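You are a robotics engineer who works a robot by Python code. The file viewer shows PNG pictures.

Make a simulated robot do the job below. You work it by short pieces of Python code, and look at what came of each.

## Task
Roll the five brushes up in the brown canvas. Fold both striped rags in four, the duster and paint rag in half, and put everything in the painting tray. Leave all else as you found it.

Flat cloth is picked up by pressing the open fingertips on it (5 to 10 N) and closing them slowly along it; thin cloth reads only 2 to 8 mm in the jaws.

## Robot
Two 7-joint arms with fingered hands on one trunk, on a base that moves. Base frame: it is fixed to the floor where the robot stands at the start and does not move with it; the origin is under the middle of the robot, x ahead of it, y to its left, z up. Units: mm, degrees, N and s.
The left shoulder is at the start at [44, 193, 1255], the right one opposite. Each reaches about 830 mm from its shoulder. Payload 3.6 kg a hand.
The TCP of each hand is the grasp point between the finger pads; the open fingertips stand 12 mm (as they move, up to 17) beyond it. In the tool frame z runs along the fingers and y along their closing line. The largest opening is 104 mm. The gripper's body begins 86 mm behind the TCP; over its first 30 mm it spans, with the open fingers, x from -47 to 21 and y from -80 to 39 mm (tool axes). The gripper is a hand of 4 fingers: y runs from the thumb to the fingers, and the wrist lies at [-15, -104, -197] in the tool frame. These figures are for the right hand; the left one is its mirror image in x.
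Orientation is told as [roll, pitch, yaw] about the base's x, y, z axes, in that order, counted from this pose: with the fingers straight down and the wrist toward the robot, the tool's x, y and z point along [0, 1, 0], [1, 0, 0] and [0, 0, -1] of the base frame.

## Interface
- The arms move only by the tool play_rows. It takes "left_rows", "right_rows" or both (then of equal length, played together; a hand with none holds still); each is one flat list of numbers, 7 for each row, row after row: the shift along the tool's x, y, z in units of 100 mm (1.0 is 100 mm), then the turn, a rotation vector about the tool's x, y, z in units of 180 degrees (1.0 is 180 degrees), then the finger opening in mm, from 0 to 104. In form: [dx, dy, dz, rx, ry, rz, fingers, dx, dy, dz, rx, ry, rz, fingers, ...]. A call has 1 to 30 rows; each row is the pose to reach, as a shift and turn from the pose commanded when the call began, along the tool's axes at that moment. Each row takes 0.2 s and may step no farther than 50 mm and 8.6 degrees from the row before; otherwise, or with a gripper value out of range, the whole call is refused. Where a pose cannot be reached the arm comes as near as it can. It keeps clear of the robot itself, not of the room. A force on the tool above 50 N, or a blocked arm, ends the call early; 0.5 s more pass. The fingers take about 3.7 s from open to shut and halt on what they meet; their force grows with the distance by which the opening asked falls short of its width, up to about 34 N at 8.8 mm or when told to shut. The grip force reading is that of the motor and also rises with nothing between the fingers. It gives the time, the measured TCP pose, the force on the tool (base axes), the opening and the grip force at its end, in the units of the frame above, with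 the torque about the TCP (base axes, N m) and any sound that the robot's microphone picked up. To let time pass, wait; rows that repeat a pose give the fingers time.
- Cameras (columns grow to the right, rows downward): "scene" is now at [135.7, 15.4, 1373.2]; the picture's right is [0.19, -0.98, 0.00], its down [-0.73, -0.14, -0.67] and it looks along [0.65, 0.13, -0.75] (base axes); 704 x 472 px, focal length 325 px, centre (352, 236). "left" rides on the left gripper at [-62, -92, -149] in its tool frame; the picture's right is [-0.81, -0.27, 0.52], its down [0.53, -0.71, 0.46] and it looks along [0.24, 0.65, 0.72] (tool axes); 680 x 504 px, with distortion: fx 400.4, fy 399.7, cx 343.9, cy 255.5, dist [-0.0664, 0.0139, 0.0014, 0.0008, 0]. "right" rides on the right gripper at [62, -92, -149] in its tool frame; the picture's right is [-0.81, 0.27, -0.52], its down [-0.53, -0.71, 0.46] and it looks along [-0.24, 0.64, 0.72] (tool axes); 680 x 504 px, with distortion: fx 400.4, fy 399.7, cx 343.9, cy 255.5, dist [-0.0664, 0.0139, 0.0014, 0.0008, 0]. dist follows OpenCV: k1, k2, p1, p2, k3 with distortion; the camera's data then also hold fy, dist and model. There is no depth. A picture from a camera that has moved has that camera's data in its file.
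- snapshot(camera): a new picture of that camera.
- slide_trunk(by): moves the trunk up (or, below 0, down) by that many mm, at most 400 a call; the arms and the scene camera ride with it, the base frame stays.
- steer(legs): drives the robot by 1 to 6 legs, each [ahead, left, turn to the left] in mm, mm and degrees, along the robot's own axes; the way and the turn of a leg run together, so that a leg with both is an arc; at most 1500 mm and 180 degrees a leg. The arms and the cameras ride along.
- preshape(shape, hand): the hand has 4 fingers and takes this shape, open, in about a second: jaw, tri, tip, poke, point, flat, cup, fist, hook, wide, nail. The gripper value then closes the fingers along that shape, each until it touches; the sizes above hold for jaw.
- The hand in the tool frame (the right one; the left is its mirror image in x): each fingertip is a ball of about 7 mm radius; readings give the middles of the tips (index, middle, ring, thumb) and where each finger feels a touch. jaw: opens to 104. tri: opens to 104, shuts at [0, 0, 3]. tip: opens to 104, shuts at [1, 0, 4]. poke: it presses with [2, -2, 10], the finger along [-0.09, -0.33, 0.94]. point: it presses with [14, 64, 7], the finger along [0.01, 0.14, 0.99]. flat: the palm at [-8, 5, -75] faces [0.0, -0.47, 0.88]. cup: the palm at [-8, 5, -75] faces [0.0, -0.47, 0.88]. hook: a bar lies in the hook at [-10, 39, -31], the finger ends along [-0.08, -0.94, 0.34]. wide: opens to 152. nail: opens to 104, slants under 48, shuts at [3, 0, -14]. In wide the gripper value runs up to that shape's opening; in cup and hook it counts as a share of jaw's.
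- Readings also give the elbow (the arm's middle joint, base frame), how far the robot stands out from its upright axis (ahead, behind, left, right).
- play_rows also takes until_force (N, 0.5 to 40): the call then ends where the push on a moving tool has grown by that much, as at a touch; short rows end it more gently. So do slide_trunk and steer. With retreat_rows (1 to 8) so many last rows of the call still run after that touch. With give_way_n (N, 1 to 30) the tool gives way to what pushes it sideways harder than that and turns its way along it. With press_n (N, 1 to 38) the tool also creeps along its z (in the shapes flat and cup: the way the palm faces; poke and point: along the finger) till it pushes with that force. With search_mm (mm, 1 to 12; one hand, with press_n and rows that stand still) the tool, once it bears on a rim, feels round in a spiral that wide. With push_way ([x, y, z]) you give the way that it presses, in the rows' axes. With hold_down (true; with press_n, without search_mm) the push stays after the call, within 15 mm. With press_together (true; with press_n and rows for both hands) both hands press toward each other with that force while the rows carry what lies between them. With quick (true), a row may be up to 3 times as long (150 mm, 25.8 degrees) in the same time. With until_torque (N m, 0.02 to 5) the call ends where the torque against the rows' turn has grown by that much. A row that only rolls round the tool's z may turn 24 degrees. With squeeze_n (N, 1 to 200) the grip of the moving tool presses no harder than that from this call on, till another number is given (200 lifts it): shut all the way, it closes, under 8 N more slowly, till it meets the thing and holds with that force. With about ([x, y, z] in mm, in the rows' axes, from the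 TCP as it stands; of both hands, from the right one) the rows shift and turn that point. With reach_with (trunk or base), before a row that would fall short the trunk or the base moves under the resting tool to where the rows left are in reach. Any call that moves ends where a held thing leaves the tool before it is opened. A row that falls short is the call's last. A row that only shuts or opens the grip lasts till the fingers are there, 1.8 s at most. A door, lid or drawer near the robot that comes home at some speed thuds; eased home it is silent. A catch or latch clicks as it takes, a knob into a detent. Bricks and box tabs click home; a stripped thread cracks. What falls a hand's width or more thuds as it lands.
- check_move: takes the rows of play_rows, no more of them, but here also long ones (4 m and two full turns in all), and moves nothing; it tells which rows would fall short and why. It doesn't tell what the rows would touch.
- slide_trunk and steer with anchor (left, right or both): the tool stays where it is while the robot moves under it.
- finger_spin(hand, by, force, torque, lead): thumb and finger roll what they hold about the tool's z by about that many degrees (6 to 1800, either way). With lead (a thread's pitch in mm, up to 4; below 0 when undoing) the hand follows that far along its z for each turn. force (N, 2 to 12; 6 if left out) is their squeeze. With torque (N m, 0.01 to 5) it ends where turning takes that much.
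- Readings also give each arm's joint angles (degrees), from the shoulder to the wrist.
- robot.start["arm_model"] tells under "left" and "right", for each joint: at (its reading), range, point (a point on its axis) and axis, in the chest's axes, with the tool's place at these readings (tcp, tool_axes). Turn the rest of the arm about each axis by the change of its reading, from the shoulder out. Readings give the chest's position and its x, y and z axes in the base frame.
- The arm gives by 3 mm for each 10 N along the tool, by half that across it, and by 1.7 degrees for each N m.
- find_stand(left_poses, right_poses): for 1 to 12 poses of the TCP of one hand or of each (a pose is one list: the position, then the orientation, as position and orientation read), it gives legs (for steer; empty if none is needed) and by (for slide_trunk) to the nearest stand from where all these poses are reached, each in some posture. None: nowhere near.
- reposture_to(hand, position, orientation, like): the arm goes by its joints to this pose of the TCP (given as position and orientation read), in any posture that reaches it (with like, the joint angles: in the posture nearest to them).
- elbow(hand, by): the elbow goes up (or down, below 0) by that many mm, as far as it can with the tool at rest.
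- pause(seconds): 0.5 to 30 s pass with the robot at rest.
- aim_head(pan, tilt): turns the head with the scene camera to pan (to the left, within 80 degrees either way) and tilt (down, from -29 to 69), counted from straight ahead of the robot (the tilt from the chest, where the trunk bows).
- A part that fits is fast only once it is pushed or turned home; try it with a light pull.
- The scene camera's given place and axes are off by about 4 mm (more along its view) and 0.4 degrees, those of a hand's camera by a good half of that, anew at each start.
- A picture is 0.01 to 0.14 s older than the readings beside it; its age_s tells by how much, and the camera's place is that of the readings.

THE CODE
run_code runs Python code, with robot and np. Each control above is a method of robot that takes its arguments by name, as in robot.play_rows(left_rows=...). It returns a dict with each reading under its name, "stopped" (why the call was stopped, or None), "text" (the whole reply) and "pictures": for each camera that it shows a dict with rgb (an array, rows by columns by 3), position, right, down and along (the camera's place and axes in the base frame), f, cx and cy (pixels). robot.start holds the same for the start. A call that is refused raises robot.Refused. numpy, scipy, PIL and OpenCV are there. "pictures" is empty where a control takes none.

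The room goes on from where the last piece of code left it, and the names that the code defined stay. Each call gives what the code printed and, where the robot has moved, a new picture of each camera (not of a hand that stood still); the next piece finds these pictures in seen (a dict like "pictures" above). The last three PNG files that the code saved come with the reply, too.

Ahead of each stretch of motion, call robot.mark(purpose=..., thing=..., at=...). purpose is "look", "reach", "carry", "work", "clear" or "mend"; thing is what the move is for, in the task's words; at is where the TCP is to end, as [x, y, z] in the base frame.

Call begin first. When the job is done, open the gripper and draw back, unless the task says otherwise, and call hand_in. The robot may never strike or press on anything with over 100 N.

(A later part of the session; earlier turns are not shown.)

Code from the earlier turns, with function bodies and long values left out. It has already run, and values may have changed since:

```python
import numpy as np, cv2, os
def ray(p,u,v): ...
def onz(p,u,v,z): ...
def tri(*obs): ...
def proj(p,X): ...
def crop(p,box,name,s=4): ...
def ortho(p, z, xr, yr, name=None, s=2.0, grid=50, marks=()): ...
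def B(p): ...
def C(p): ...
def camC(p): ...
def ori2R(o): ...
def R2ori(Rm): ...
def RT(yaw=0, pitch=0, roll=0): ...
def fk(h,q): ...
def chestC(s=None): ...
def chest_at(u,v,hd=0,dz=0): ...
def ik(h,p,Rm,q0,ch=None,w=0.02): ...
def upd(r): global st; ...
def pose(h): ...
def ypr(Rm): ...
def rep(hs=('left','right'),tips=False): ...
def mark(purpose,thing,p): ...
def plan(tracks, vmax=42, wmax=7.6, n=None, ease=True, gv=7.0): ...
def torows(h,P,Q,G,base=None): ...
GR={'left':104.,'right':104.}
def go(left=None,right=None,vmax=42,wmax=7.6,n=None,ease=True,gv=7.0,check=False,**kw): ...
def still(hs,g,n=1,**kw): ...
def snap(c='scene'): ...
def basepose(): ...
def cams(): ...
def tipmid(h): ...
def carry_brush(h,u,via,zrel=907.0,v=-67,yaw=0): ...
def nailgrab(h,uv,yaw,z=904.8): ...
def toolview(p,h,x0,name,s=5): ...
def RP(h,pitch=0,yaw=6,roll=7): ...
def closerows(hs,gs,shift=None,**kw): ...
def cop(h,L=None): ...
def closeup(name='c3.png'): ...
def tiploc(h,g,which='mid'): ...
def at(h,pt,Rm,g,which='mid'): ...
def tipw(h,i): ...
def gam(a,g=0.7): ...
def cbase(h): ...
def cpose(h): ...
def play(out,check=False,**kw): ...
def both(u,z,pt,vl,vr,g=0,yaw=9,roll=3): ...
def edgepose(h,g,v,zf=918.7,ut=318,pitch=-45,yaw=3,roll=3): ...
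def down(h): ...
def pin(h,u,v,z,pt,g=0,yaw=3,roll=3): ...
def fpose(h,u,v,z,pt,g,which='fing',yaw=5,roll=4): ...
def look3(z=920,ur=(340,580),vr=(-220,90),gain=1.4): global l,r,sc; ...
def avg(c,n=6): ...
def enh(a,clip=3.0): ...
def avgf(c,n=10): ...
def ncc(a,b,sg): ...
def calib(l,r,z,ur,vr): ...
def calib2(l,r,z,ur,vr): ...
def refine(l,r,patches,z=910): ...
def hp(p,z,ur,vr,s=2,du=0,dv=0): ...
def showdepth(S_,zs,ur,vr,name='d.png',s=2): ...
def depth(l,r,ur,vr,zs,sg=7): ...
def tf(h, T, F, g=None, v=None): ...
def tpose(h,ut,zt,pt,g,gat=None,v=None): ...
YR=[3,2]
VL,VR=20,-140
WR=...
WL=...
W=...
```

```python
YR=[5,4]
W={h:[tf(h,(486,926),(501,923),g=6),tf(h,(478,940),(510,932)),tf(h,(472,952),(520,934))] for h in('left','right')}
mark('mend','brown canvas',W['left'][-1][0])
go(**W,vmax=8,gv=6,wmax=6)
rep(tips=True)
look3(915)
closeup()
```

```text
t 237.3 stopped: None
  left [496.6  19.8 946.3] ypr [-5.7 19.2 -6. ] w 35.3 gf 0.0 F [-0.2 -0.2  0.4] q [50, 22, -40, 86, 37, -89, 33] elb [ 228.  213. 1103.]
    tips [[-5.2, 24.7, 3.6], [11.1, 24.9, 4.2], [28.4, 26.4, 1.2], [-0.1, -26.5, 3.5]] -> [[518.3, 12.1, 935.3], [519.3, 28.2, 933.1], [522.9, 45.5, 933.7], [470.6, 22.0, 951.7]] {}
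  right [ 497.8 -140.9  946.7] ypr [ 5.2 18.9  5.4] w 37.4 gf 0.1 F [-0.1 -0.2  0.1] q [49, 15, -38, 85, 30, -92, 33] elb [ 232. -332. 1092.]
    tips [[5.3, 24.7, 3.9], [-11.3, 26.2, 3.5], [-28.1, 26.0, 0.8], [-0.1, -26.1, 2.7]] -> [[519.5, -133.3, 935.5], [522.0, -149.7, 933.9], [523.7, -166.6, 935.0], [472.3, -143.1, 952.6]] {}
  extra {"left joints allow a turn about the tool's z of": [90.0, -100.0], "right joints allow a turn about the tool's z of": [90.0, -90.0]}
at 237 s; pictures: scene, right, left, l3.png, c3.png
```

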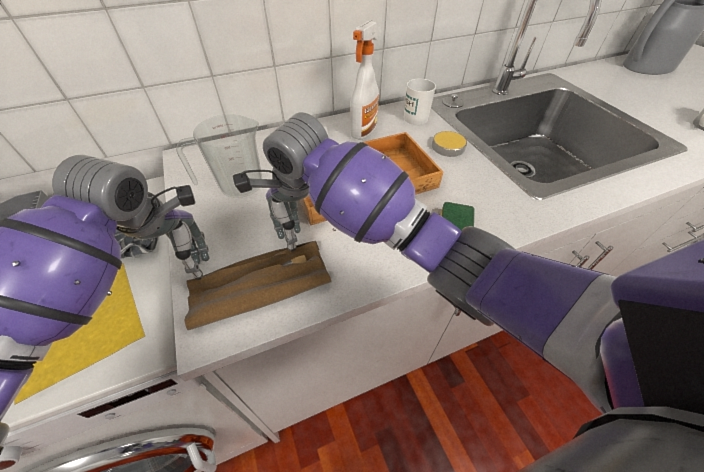

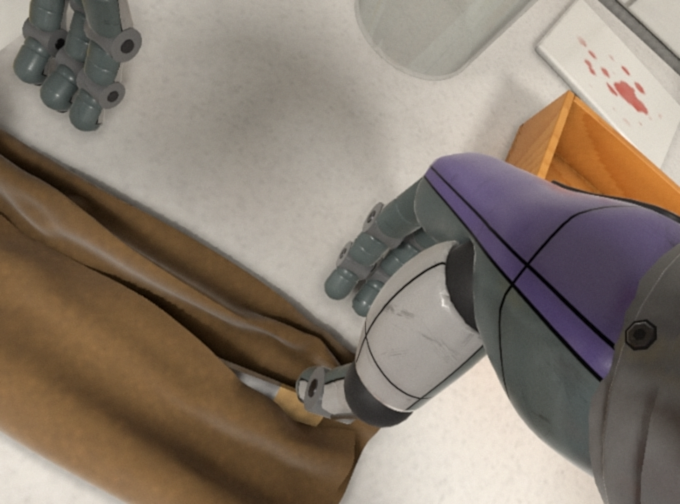

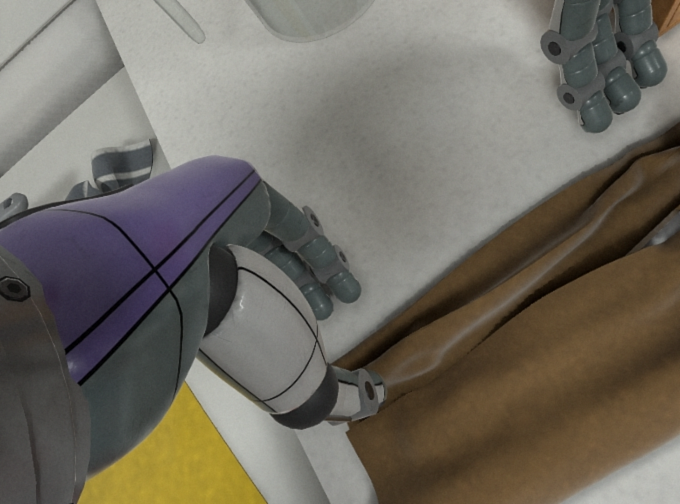

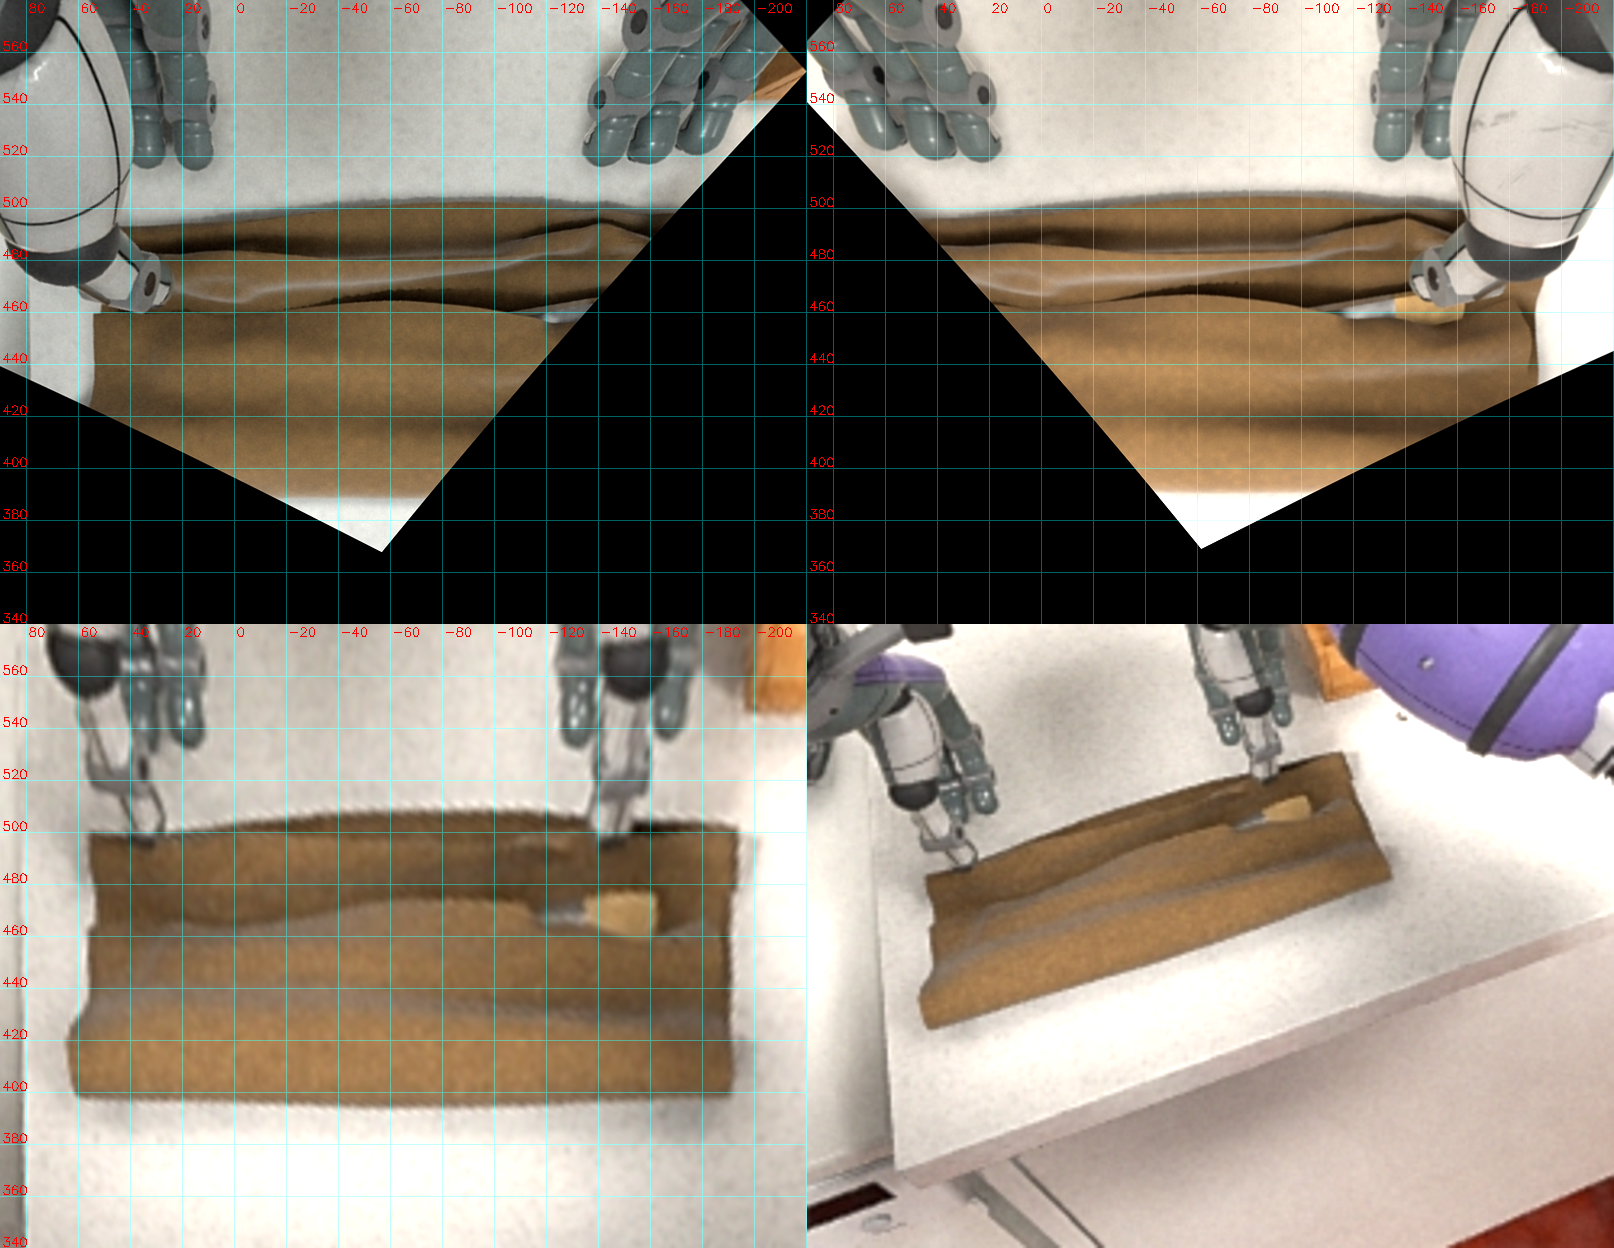

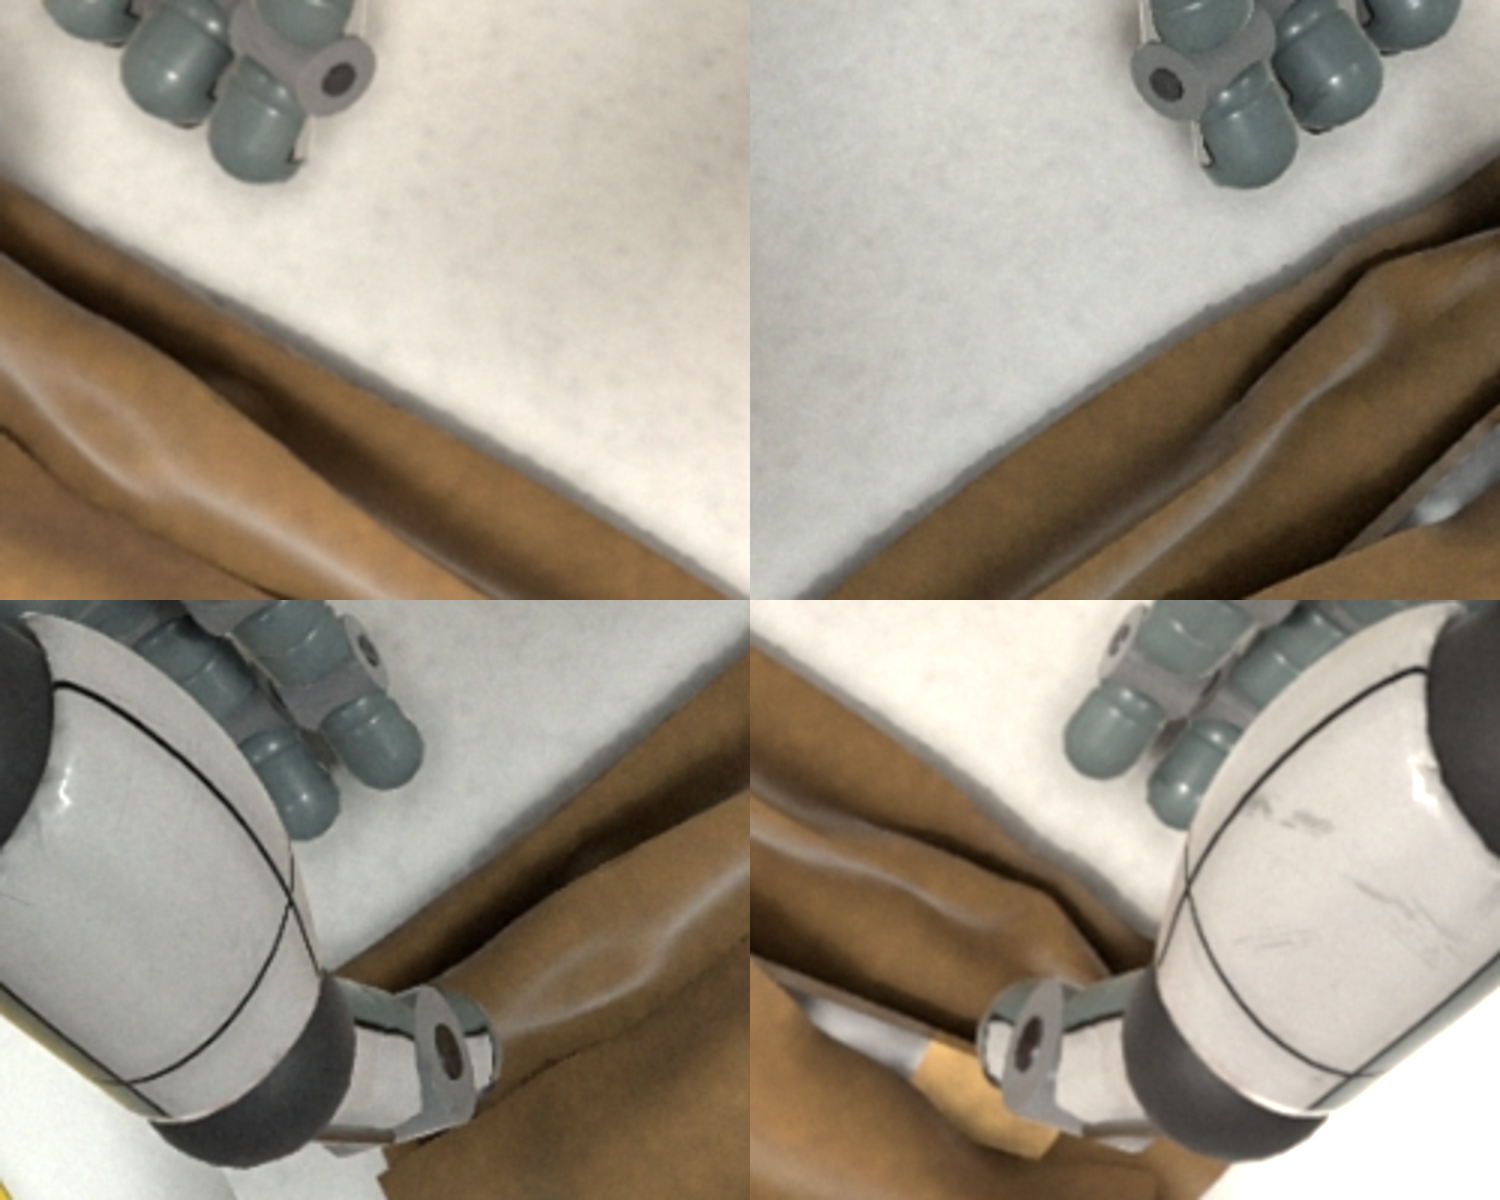

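```python
YR=[6,3];VL,VR=10,-110
def fp(h,u,z,pt,g,v=None):
    v=(VL if h=='left' else VR) if v is None else v
    Rm=RP(h,pt,*YR);o=Rm@tiploc(h,g,'fing');return (np.array([u-o[0],v,z-o[2]]),Rm,g)
U={'left':492.5,'right':496.5}
W={h:[fp(h,U[h]+8,930,17,36),fp(h,U[h],922,15,36),fp(h,U[h],917,15,36)] for h in U}
mark('mend','brown canvas',W['left'][-1][0])
go(**W,vmax=9,wmax=6)
still(['left','right'],36,2,press_n=3)
rep(tips=True)
zf={h:(tipw(h,0)[2]+tipw(h,1)[2])/2 for h in U}
W={h:[(pose(h)[0]+np.array([36,0,0]),pose(h)[1],36)] for h in U}
go(**W,vmax=6,press_n=3)
rep(tips=True)
look3(915)
```

```text
t 240.3 stopped: None
  left [470.1  10.  928.7] ypr [-5.9 14.6 -4.3] w 35.7 gf 0.0 F [-0.2  0.1  4.2] q [44, 24, -42, 96, 31, -86, 38] elb [ 202.  223. 1083.]
    tips [[-5.2, 24.7, 3.6], [11.3, 23.8, 4.3], [28.4, 26.4, 1.2], [-0.1, -26.5, 3.5]] -> [[492.5, 2.2, 919.4], [492.8, 18.6, 917.7], [497.6, 35.5, 918.8], [443.7, 12.3, 932.0]] {}
  right [ 472.9 -109.4  927.5] ypr [ 6.1 15.   4.8] w 28.7 gf 1.1 F [0.7 0.1 2.9] q [45, 14, -42, 91, 25, -89, 39] elb [ 213. -328. 1073.]
    tips [[5.6, 19.5, 4.0], [-10.9, 20.2, 3.0], [-28.0, 16.1, -0.6], [0.7, -20.1, 2.3]] -> [[490.1, -101.6, 919.1], [492.5, -118.0, 918.5], [490.9, -135.6, 921.6], [453.0, -110.6, 930.5]] {}
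  extra {'left_mean force': [0.16, -0.18, 3.52], 'right_mean force': [0.47, 0.23, 2.52], "left joints allow a turn about the tool's z of": [110.0, -40.0], "right joints allow a turn about the tool's z of": [40.0, -100.0]}
STOPPED stopped in row 7 (right hand): the held thing left the tool; the commanded pose is now the measured one
t 242.3 stopped: stopped in row 7 (right hand): the held thing left the tool; the commanded pose is now the measured one
  left [496.3   9.5 930.2] ypr [-5.9 14.5 -4.3] w 36.8 gf 0.1 F [ 0.3 -0.2  3.5] q [48, 21, -42, 89, 32, -84, 35] elb [ 217.  211. 1091.]
    tips [[-5.0, 27.4, 4.4], [11.3, 26.6, 4.3], [28.4, 26.4, 1.2], [-0.1, -26.5, 3.5]] -> [[521.1, 1.6, 919.5], [521.7, 17.8, 918.6], [523.8, 35.0, 920.4], [469.8, 11.8, 933.5]] {}
  right [ 498.8 -109.3  929.3] ypr [ 6.1 14.9  4.8] w 35.7 gf 0.0 F [-1.2 -0.6  7.1] q [48, 13, -42, 84, 26, -86, 36] elb [ 228. -318. 1084.]
    tips [[6.3, 25.4, 3.8], [-10.6, 25.9, 2.9], [-28.2, 26.1, 0.9], [-0.3, -26.3, 2.8]] -> [[521.6, -100.2, 919.6], [523.8, -117.0, 919.0], [526.0, -134.6, 919.4], [472.8, -112.2, 933.3]] {}
  extra {"left joints allow a turn about the tool's z of": [90.0, -30.0], "right joints allow a turn about the tool's z of": [40.0, -90.0], 'stopped in row 7 (right hand)': 'the held thing left the tool; the commanded pose is now the measured one'}
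at 242 s; pictures: scene, right, left, l3.png
```

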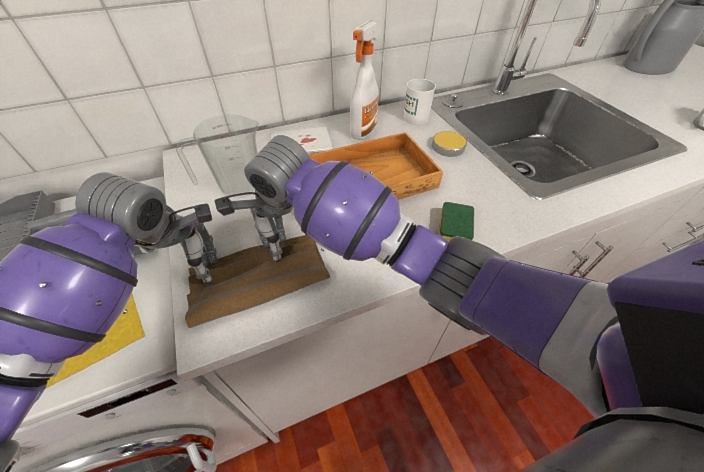

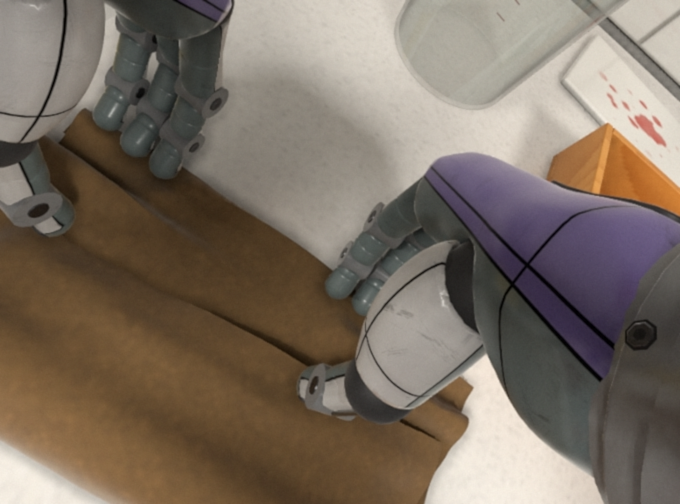

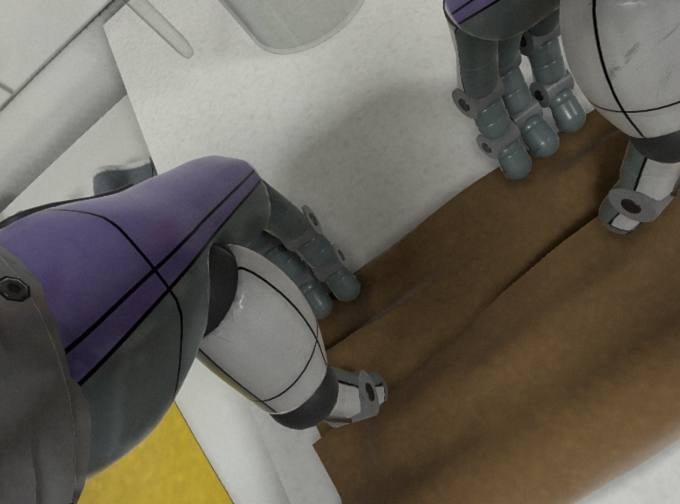

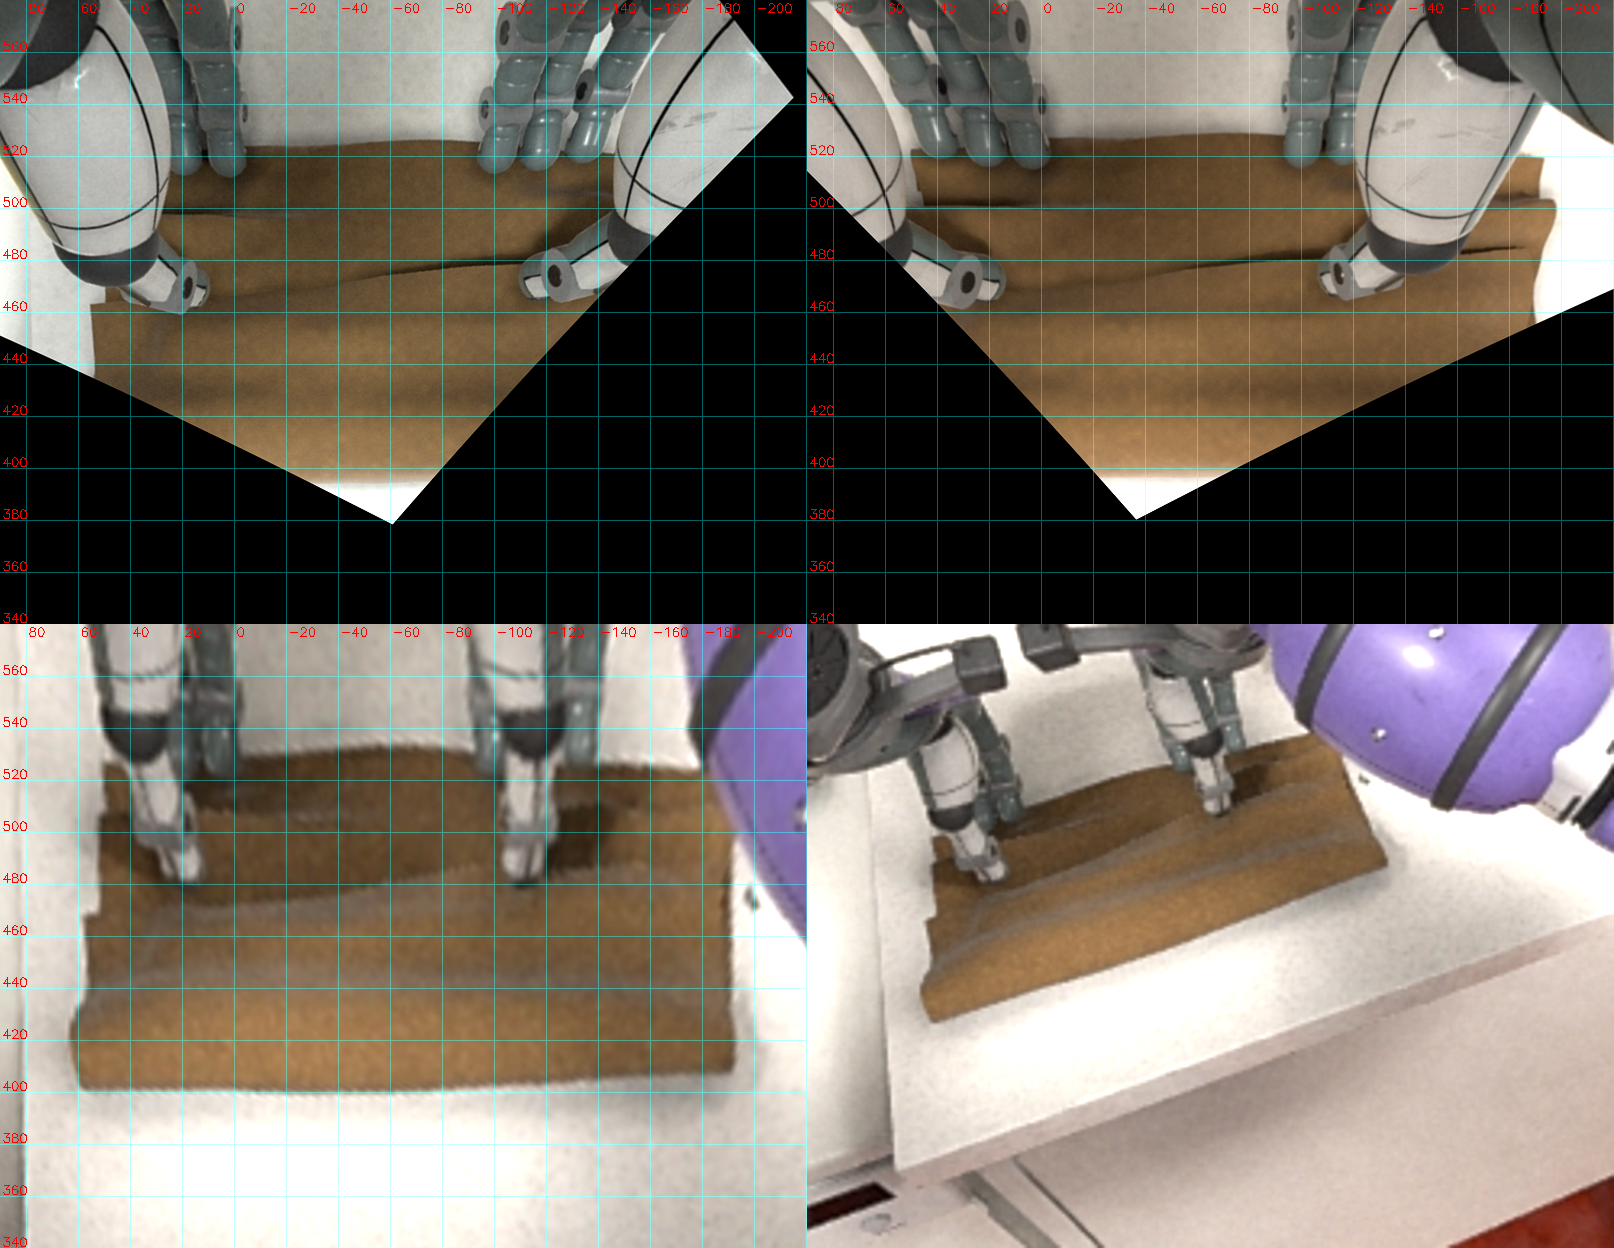

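```python
GR['right']=36;GR['left']=36
WL=[tf('left',(474,934),(521.3,916.8)),tf('left',(483,930),(521.3,916.8)),tf('left',(483,922),(521.3,916.8)),tf('left',(470,921.8),(521.3,916.8)),tf('left',(448,921.8),(521.3,916.8))]
WR=[tf('right',(483,935),(522.5,917)),tf('right',(493,931),(522.5,917)),tf('right',(493,922.5),(522.5,917)),tf('right',(478,922),(522.5,917)),tf('right',(450,922),(522.5,917))]
print([round(w[2]) for w in WR],[ypr(w[1]) for w in WR])
mark('mend','brushes',WR[-1][0])
go(left=WL,right=WR,vmax=6,gv=5,wmax=6,ease=False)
rep(tips=True)
look3(915)
```

```text
[29, 18, 16, 30, 58] [array([ 6.5, 22.6,  5.5]), array([ 6.5, 22.9,  5.5]), array([6.1, 7.9, 3.8]), array([6. , 4.7, 3.5]), array([6. , 2.9, 3.3])]
t 245.8 stopped: None
  left [484.7  10.  925.3] ypr [-6.2  2.6 -3.4] w 60.5 gf 0.0 F [-0.5  0.4  5. ] q [39, 26, -43, 101, 21, -76, 40] elb [ 179.  234. 1071.]
    tips [[-5.5, 36.8, 4.0], [10.7, 40.1, 4.2], [28.4, 37.3, 1.2], [0.0, -38.2, 2.9]] -> [[520.5, 0.4, 920.0], [525.4, 16.1, 918.7], [524.7, 34.1, 920.7], [446.6, 14.0, 924.1]] {}
  right [ 486.4 -110.1  925.4] ypr [5.8 2.8 3.2] w 59.5 gf 0.1 F [ 0.  -0.6  3.1] q [40, 17, -44, 97, 15, -80, 41] elb [ 193. -341. 1060.]
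    tips [[5.8, 36.6, 4.0], [-11.1, 40.4, 4.0], [-27.9, 37.5, 1.7], [0.1, -35.8, 2.7]] -> [[521.9, -100.4, 919.9], [527.4, -116.8, 918.8], [526.3, -133.9, 920.3], [450.6, -113.5, 924.5]] {}
  extra {"left joints allow a turn about the tool's z of": [130.0, -40.0], "right joints allow a turn about the tool's z of": [40.0, -120.0]}
at 246 s; pictures: scene, right, left, l3.png
```

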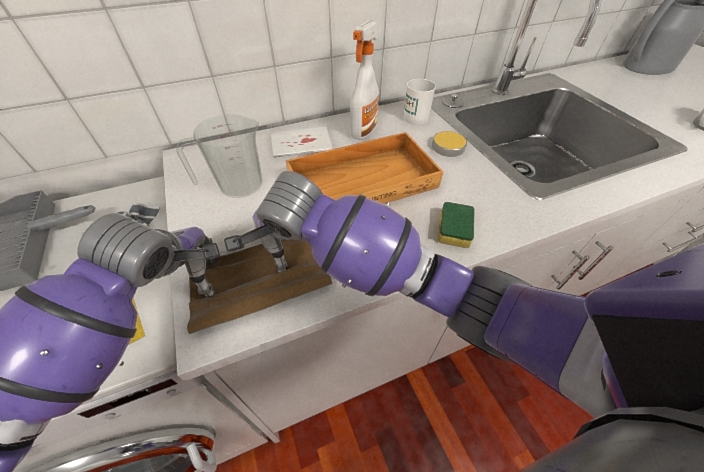

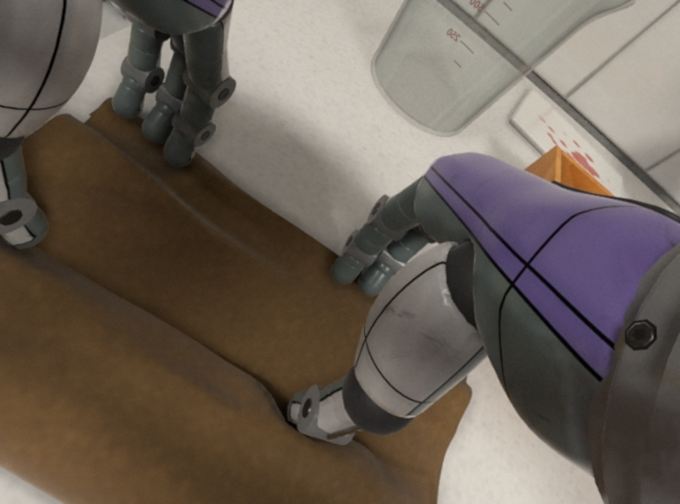

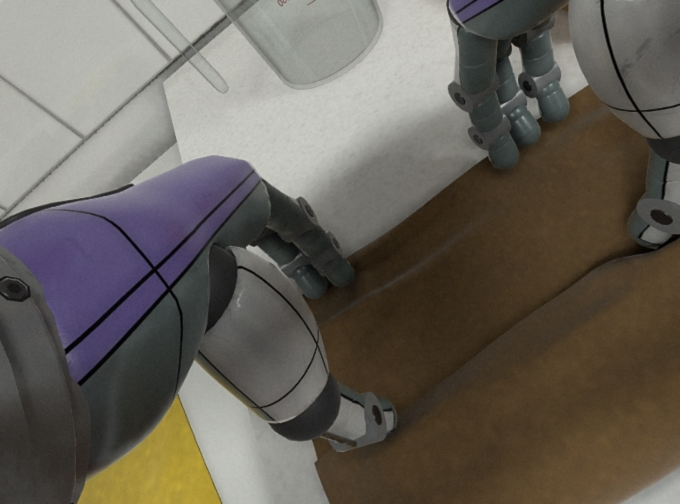

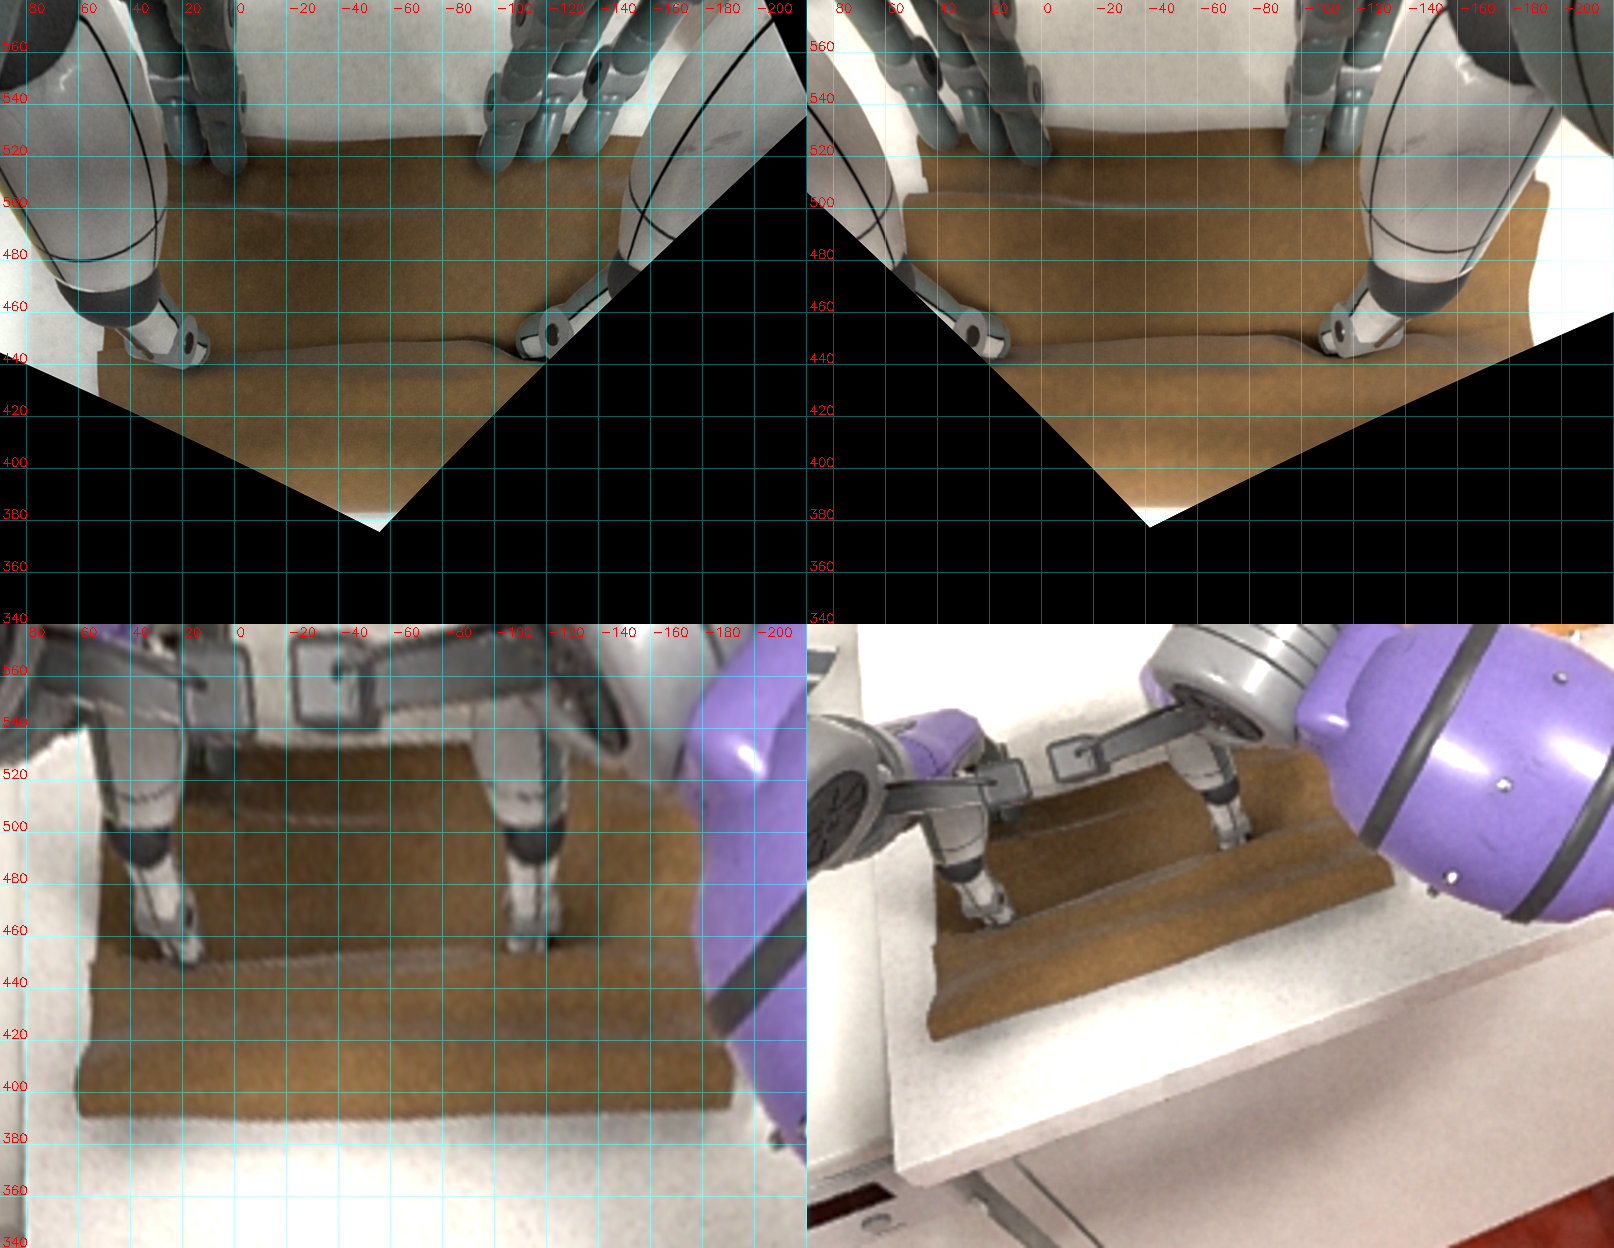

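```python
W={h:[tf(h,(452,922.5),(510,916.8)),tf(h,(454,922),(495,916.8))] for h in('left','right')}
mark('reach','brown canvas',W['left'][-1][0])
go(**W,vmax=5,gv=4.5,wmax=6,ease=False)
rep(tips=True)
look3(915)
closeup()
```

```text
STOPPED stopped in row 8 (right hand): the held thing left the tool; the commanded pose is now the measured one
t 248.8 stopped: stopped in row 8 (right hand): the held thing left the tool; the commanded pose is now the measured one
  left [474.2  10.1 925.1] ypr [-5.9  5.6 -3.5] w 24.1 gf 0.1 F [-0.1 -0.4  1.6] q [39, 26, -43, 102, 23, -80, 40] elb [ 180.  233. 1071.]
    tips [[-6.1, 18.9, 3.7], [10.6, 20.9, 3.8], [27.5, 21.5, 0.0], [0.0, -21.3, 2.9]] -> [[492.0, 1.9, 920.0], [495.5, 18.3, 918.6], [498.2, 35.2, 921.3], [452.8, 12.1, 924.3]] {}
  right [ 474.9 -109.9  925.4] ypr [6.4 5.3 3.8] w 26.9 gf 0.0 F [-0.2 -0.3  1.6] q [40, 17, -44, 98, 17, -82, 40] elb [ 191. -342. 1059.]
    tips [[6.2, 20.8, 3.1], [-10.7, 21.1, 4.5], [-27.9, 21.0, -0.6], [0.3, -21.8, 3.2]] -> [[494.5, -101.2, 920.8], [496.4, -117.9, 918.3], [498.6, -135.3, 922.2], [453.0, -111.8, 924.3]] {}
  extra {"left joints allow a turn about the tool's z of": [130.0, -40.0], "right joints allow a turn about the tool's z of": [40.0, -120.0], 'stopped in row 8 (right hand)': 'the held thing left the tool; the commanded pose is now the measured one'}
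at 249 s; pictures: scene, right, left, l3.png, c3.png
```

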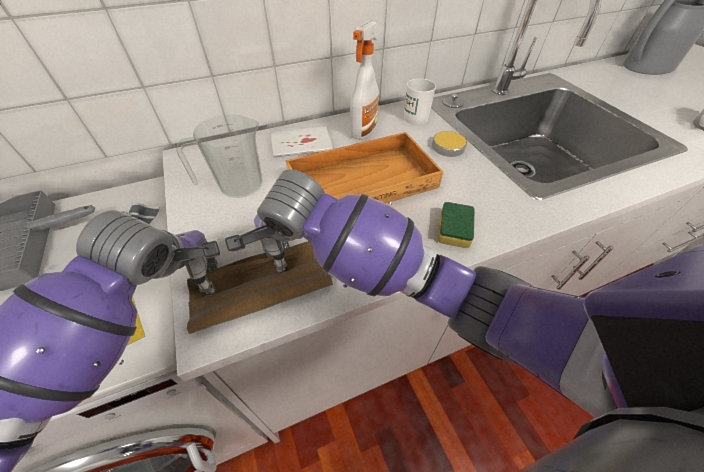

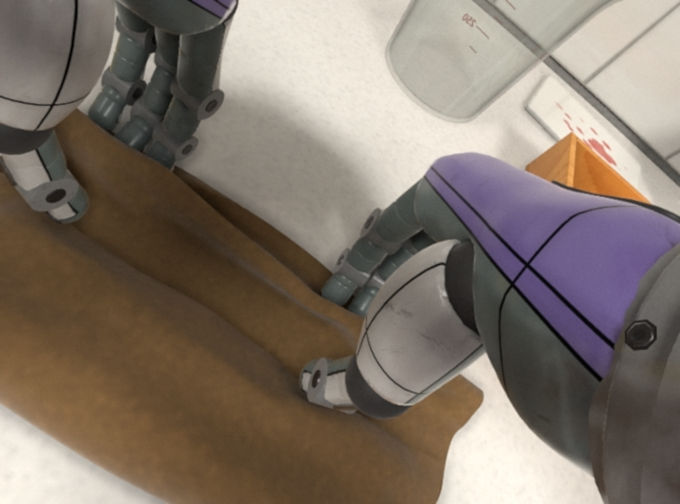

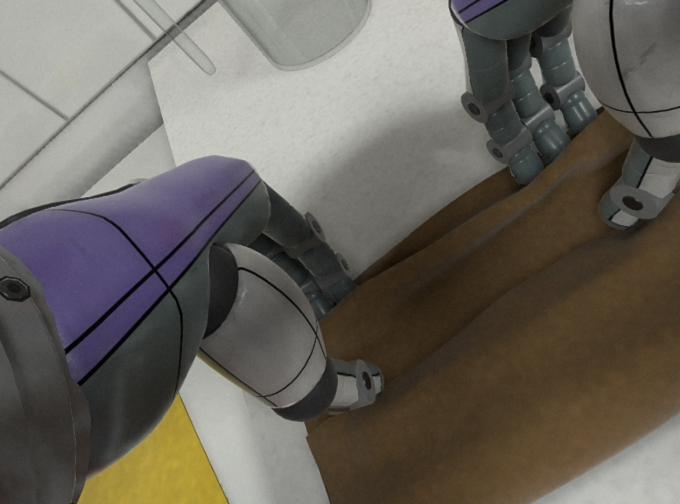

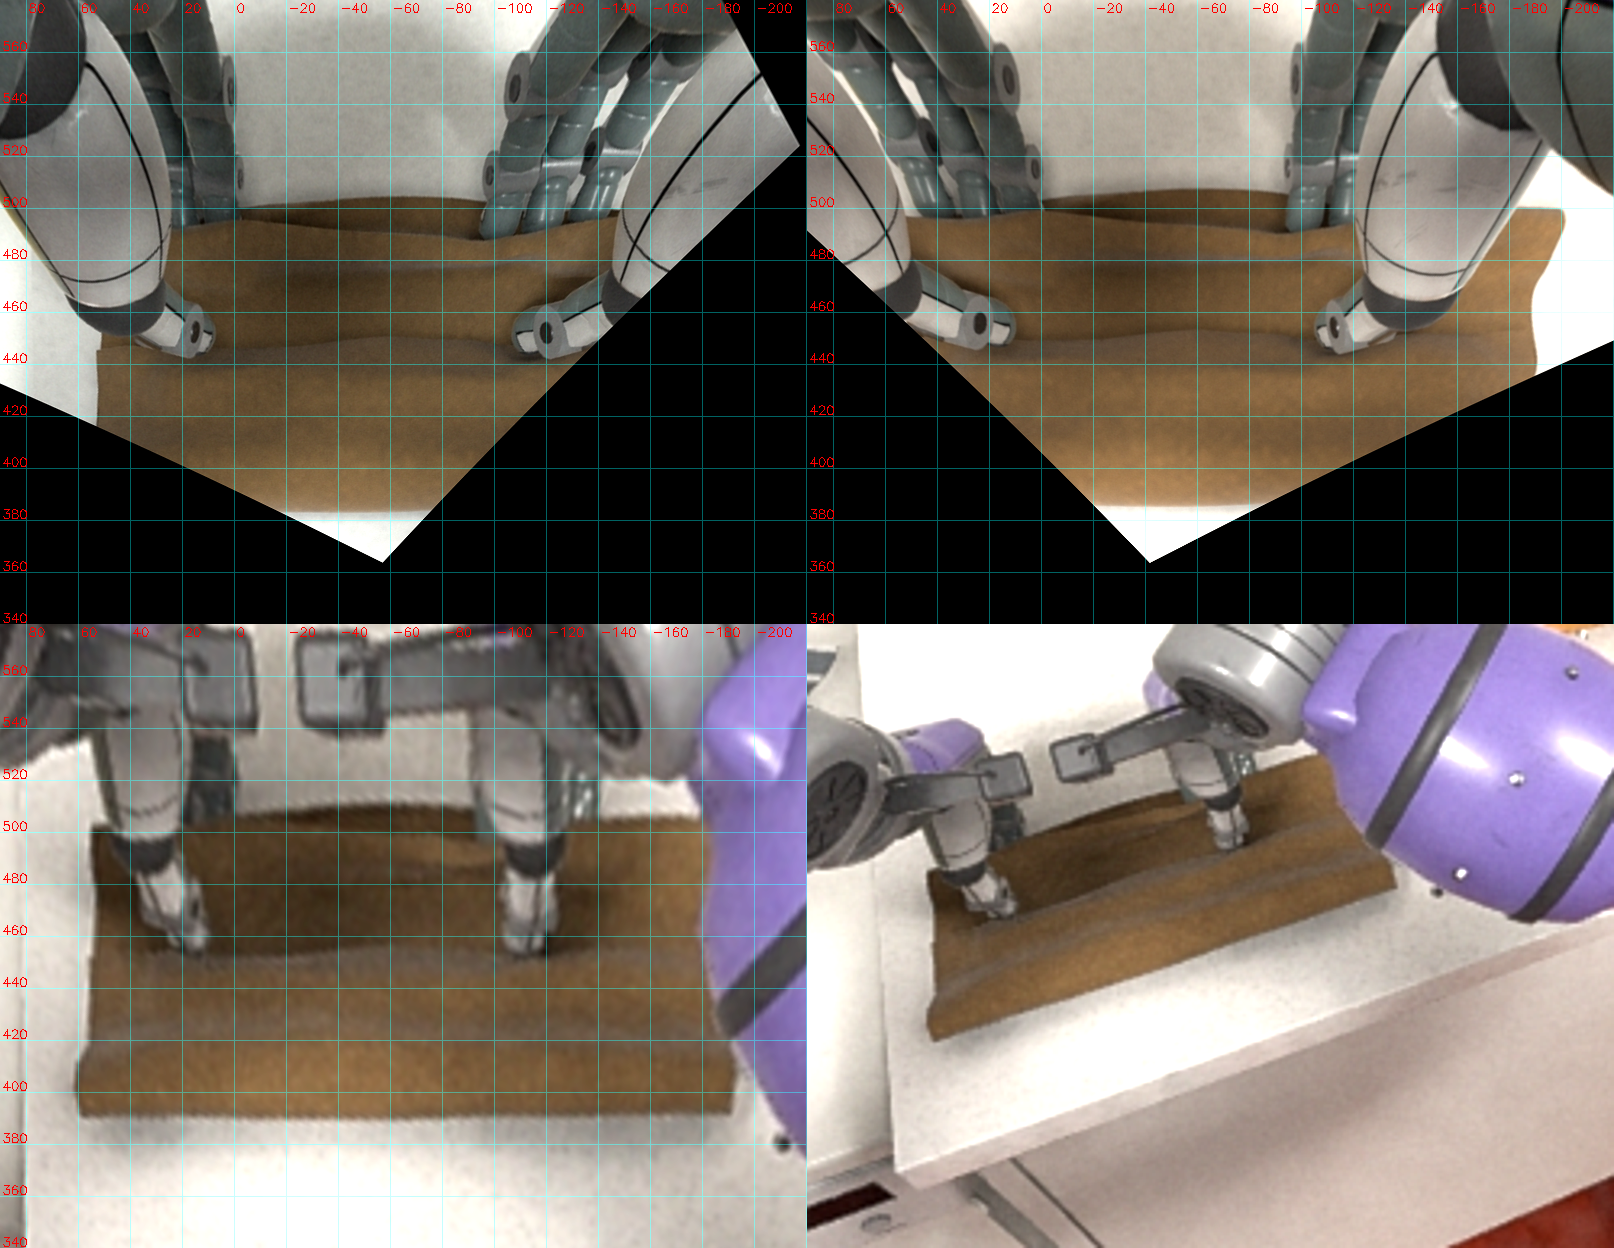

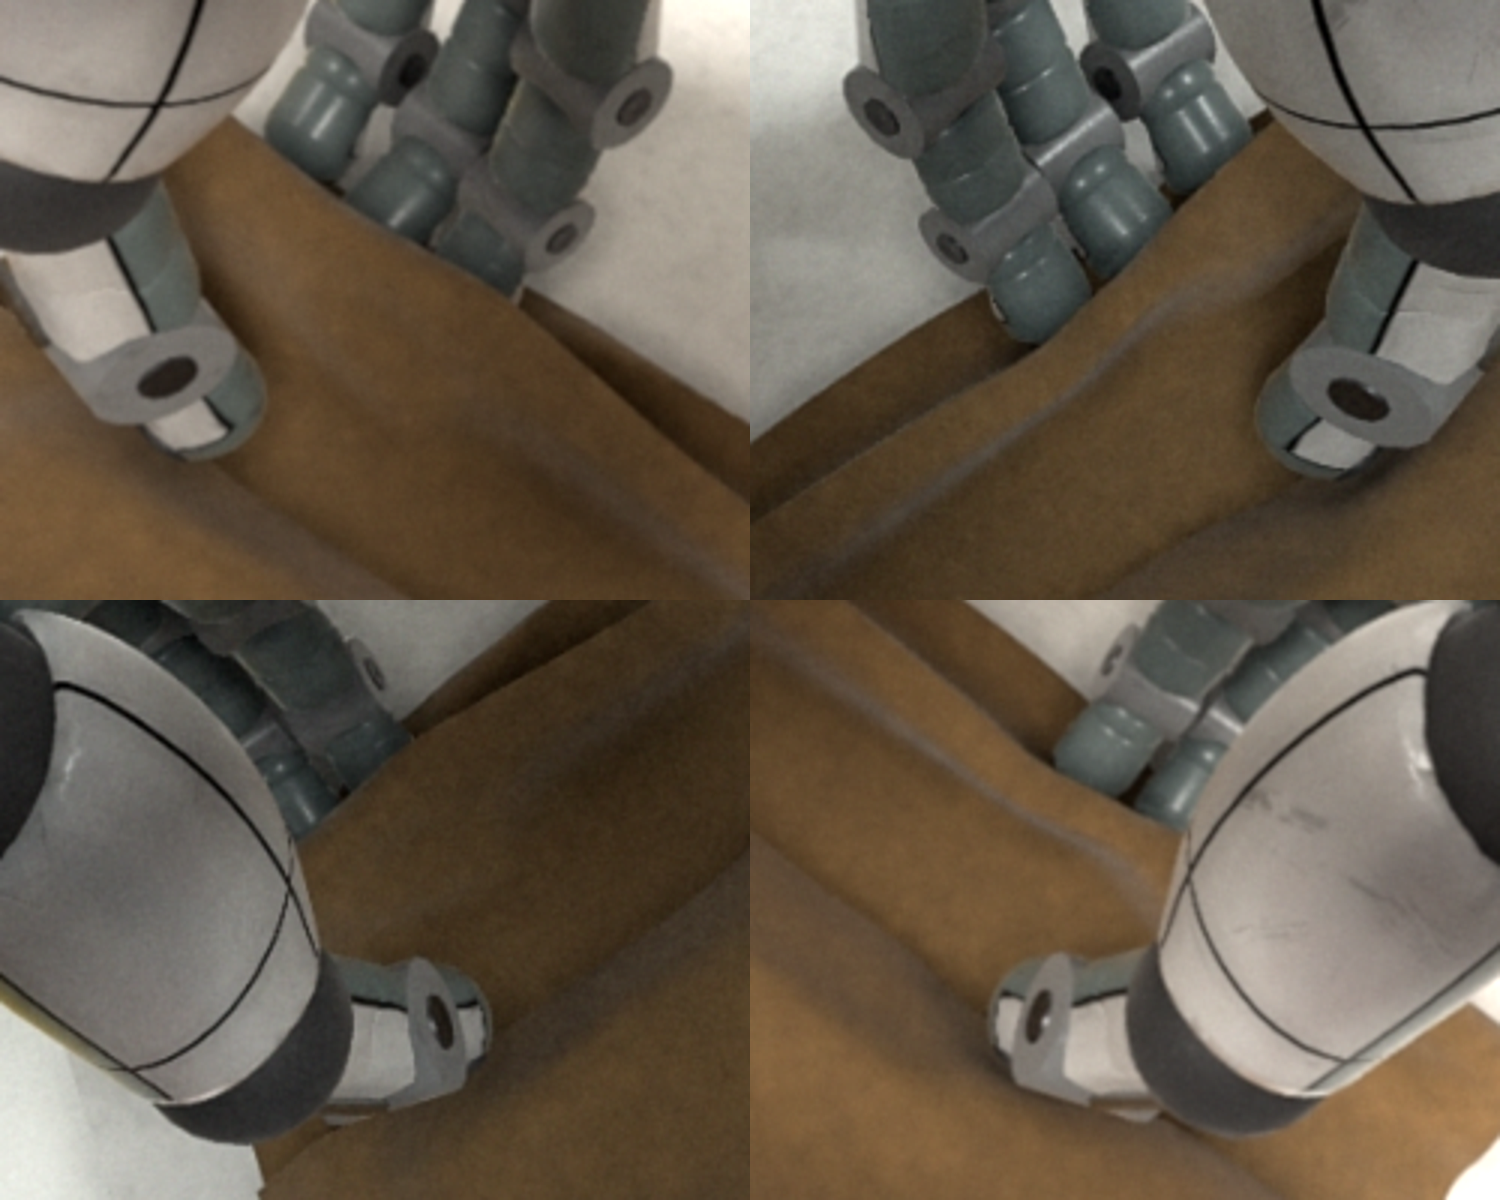

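```python
lf=avgf('left');rf=avgf('right');print(lf['position'],rf['position'])
rf2=refine(lf,rf,[(535,-25),(535,-50),(535,-70),(580,-35),(580,-65),(620,-45),(375,-50)])
zs=np.arange(909,940,0.5);ur=(385,510);vr=(-135,25)
S_=depth(lf,rf2,ur,vr,zs,sg=(3,10));Z,Q=showdepth(S_,zs,ur,vr)
for v in(0,-20,-50,-80,-100,-120):
    j=int((vr[1]-v)*2);print(v,[(u,int(Z[int((ur[1]-u)*2),j])) for u in list(range(392,455,7))+list(range(458,494,3)) if Q[int((ur[1]-u)*2),j]>0.4])
```

```text
[ 390.82565826  -34.45496833 1085.3       ] [ 391.81910306  -67.52237022 1086.2       ]
7 patches [-0.02  1.01  1.97 -1.28 -1.34 -0.71] 0.28
0 [(413, 924), (420, 922), (427, 922), (434, 921), (441, 916), (448, 913), (458, 939), (461, 935), (464, 917), (467, 916), (470, 916), (473, 921), (476, 922), (479, 931), (482, 929), (485, 927), (488, 922), (491, 920)]
-20 [(392, 927), (399, 929), (406, 928), (413, 925), (420, 922), (427, 923), (434, 923), (441, 923), (448, 913), (458, 910), (461, 910), (464, 910), (467, 910), (470, 920), (473, 915), (476, 939), (479, 934), (482, 930), (485, 929), (488, 927), (491, 923)]
-50 [(392, 926), (399, 928), (406, 929), (413, 926), (420, 924), (427, 925), (434, 923), (441, 919), (448, 914), (458, 909), (461, 910), (464, 911), (467, 928), (470, 922), (473, 916), (476, 939), (479, 939), (482, 934), (485, 928), (488, 924), (491, 920)]
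-80 [(392, 926), (399, 929), (406, 928), (413, 925), (420, 924), (427, 925), (434, 925), (441, 919), (448, 915), (458, 910), (461, 909), (464, 939), (467, 935), (470, 925), (473, 917), (476, 912), (479, 911), (482, 922), (485, 920), (488, 918), (491, 916)]
-100 [(413, 923), (420, 923), (427, 925), (434, 921), (441, 917), (448, 923), (458, 931), (464, 937), (467, 931), (470, 912), (473, 911), (476, 913), (479, 911), (482, 920), (485, 917), (488, 915), (491, 917)]
-120 [(392, 938), (427, 921), (434, 920), (441, 909), (485, 939), (488, 939), (491, 925)]
at 249 s; pictures: d.png
```

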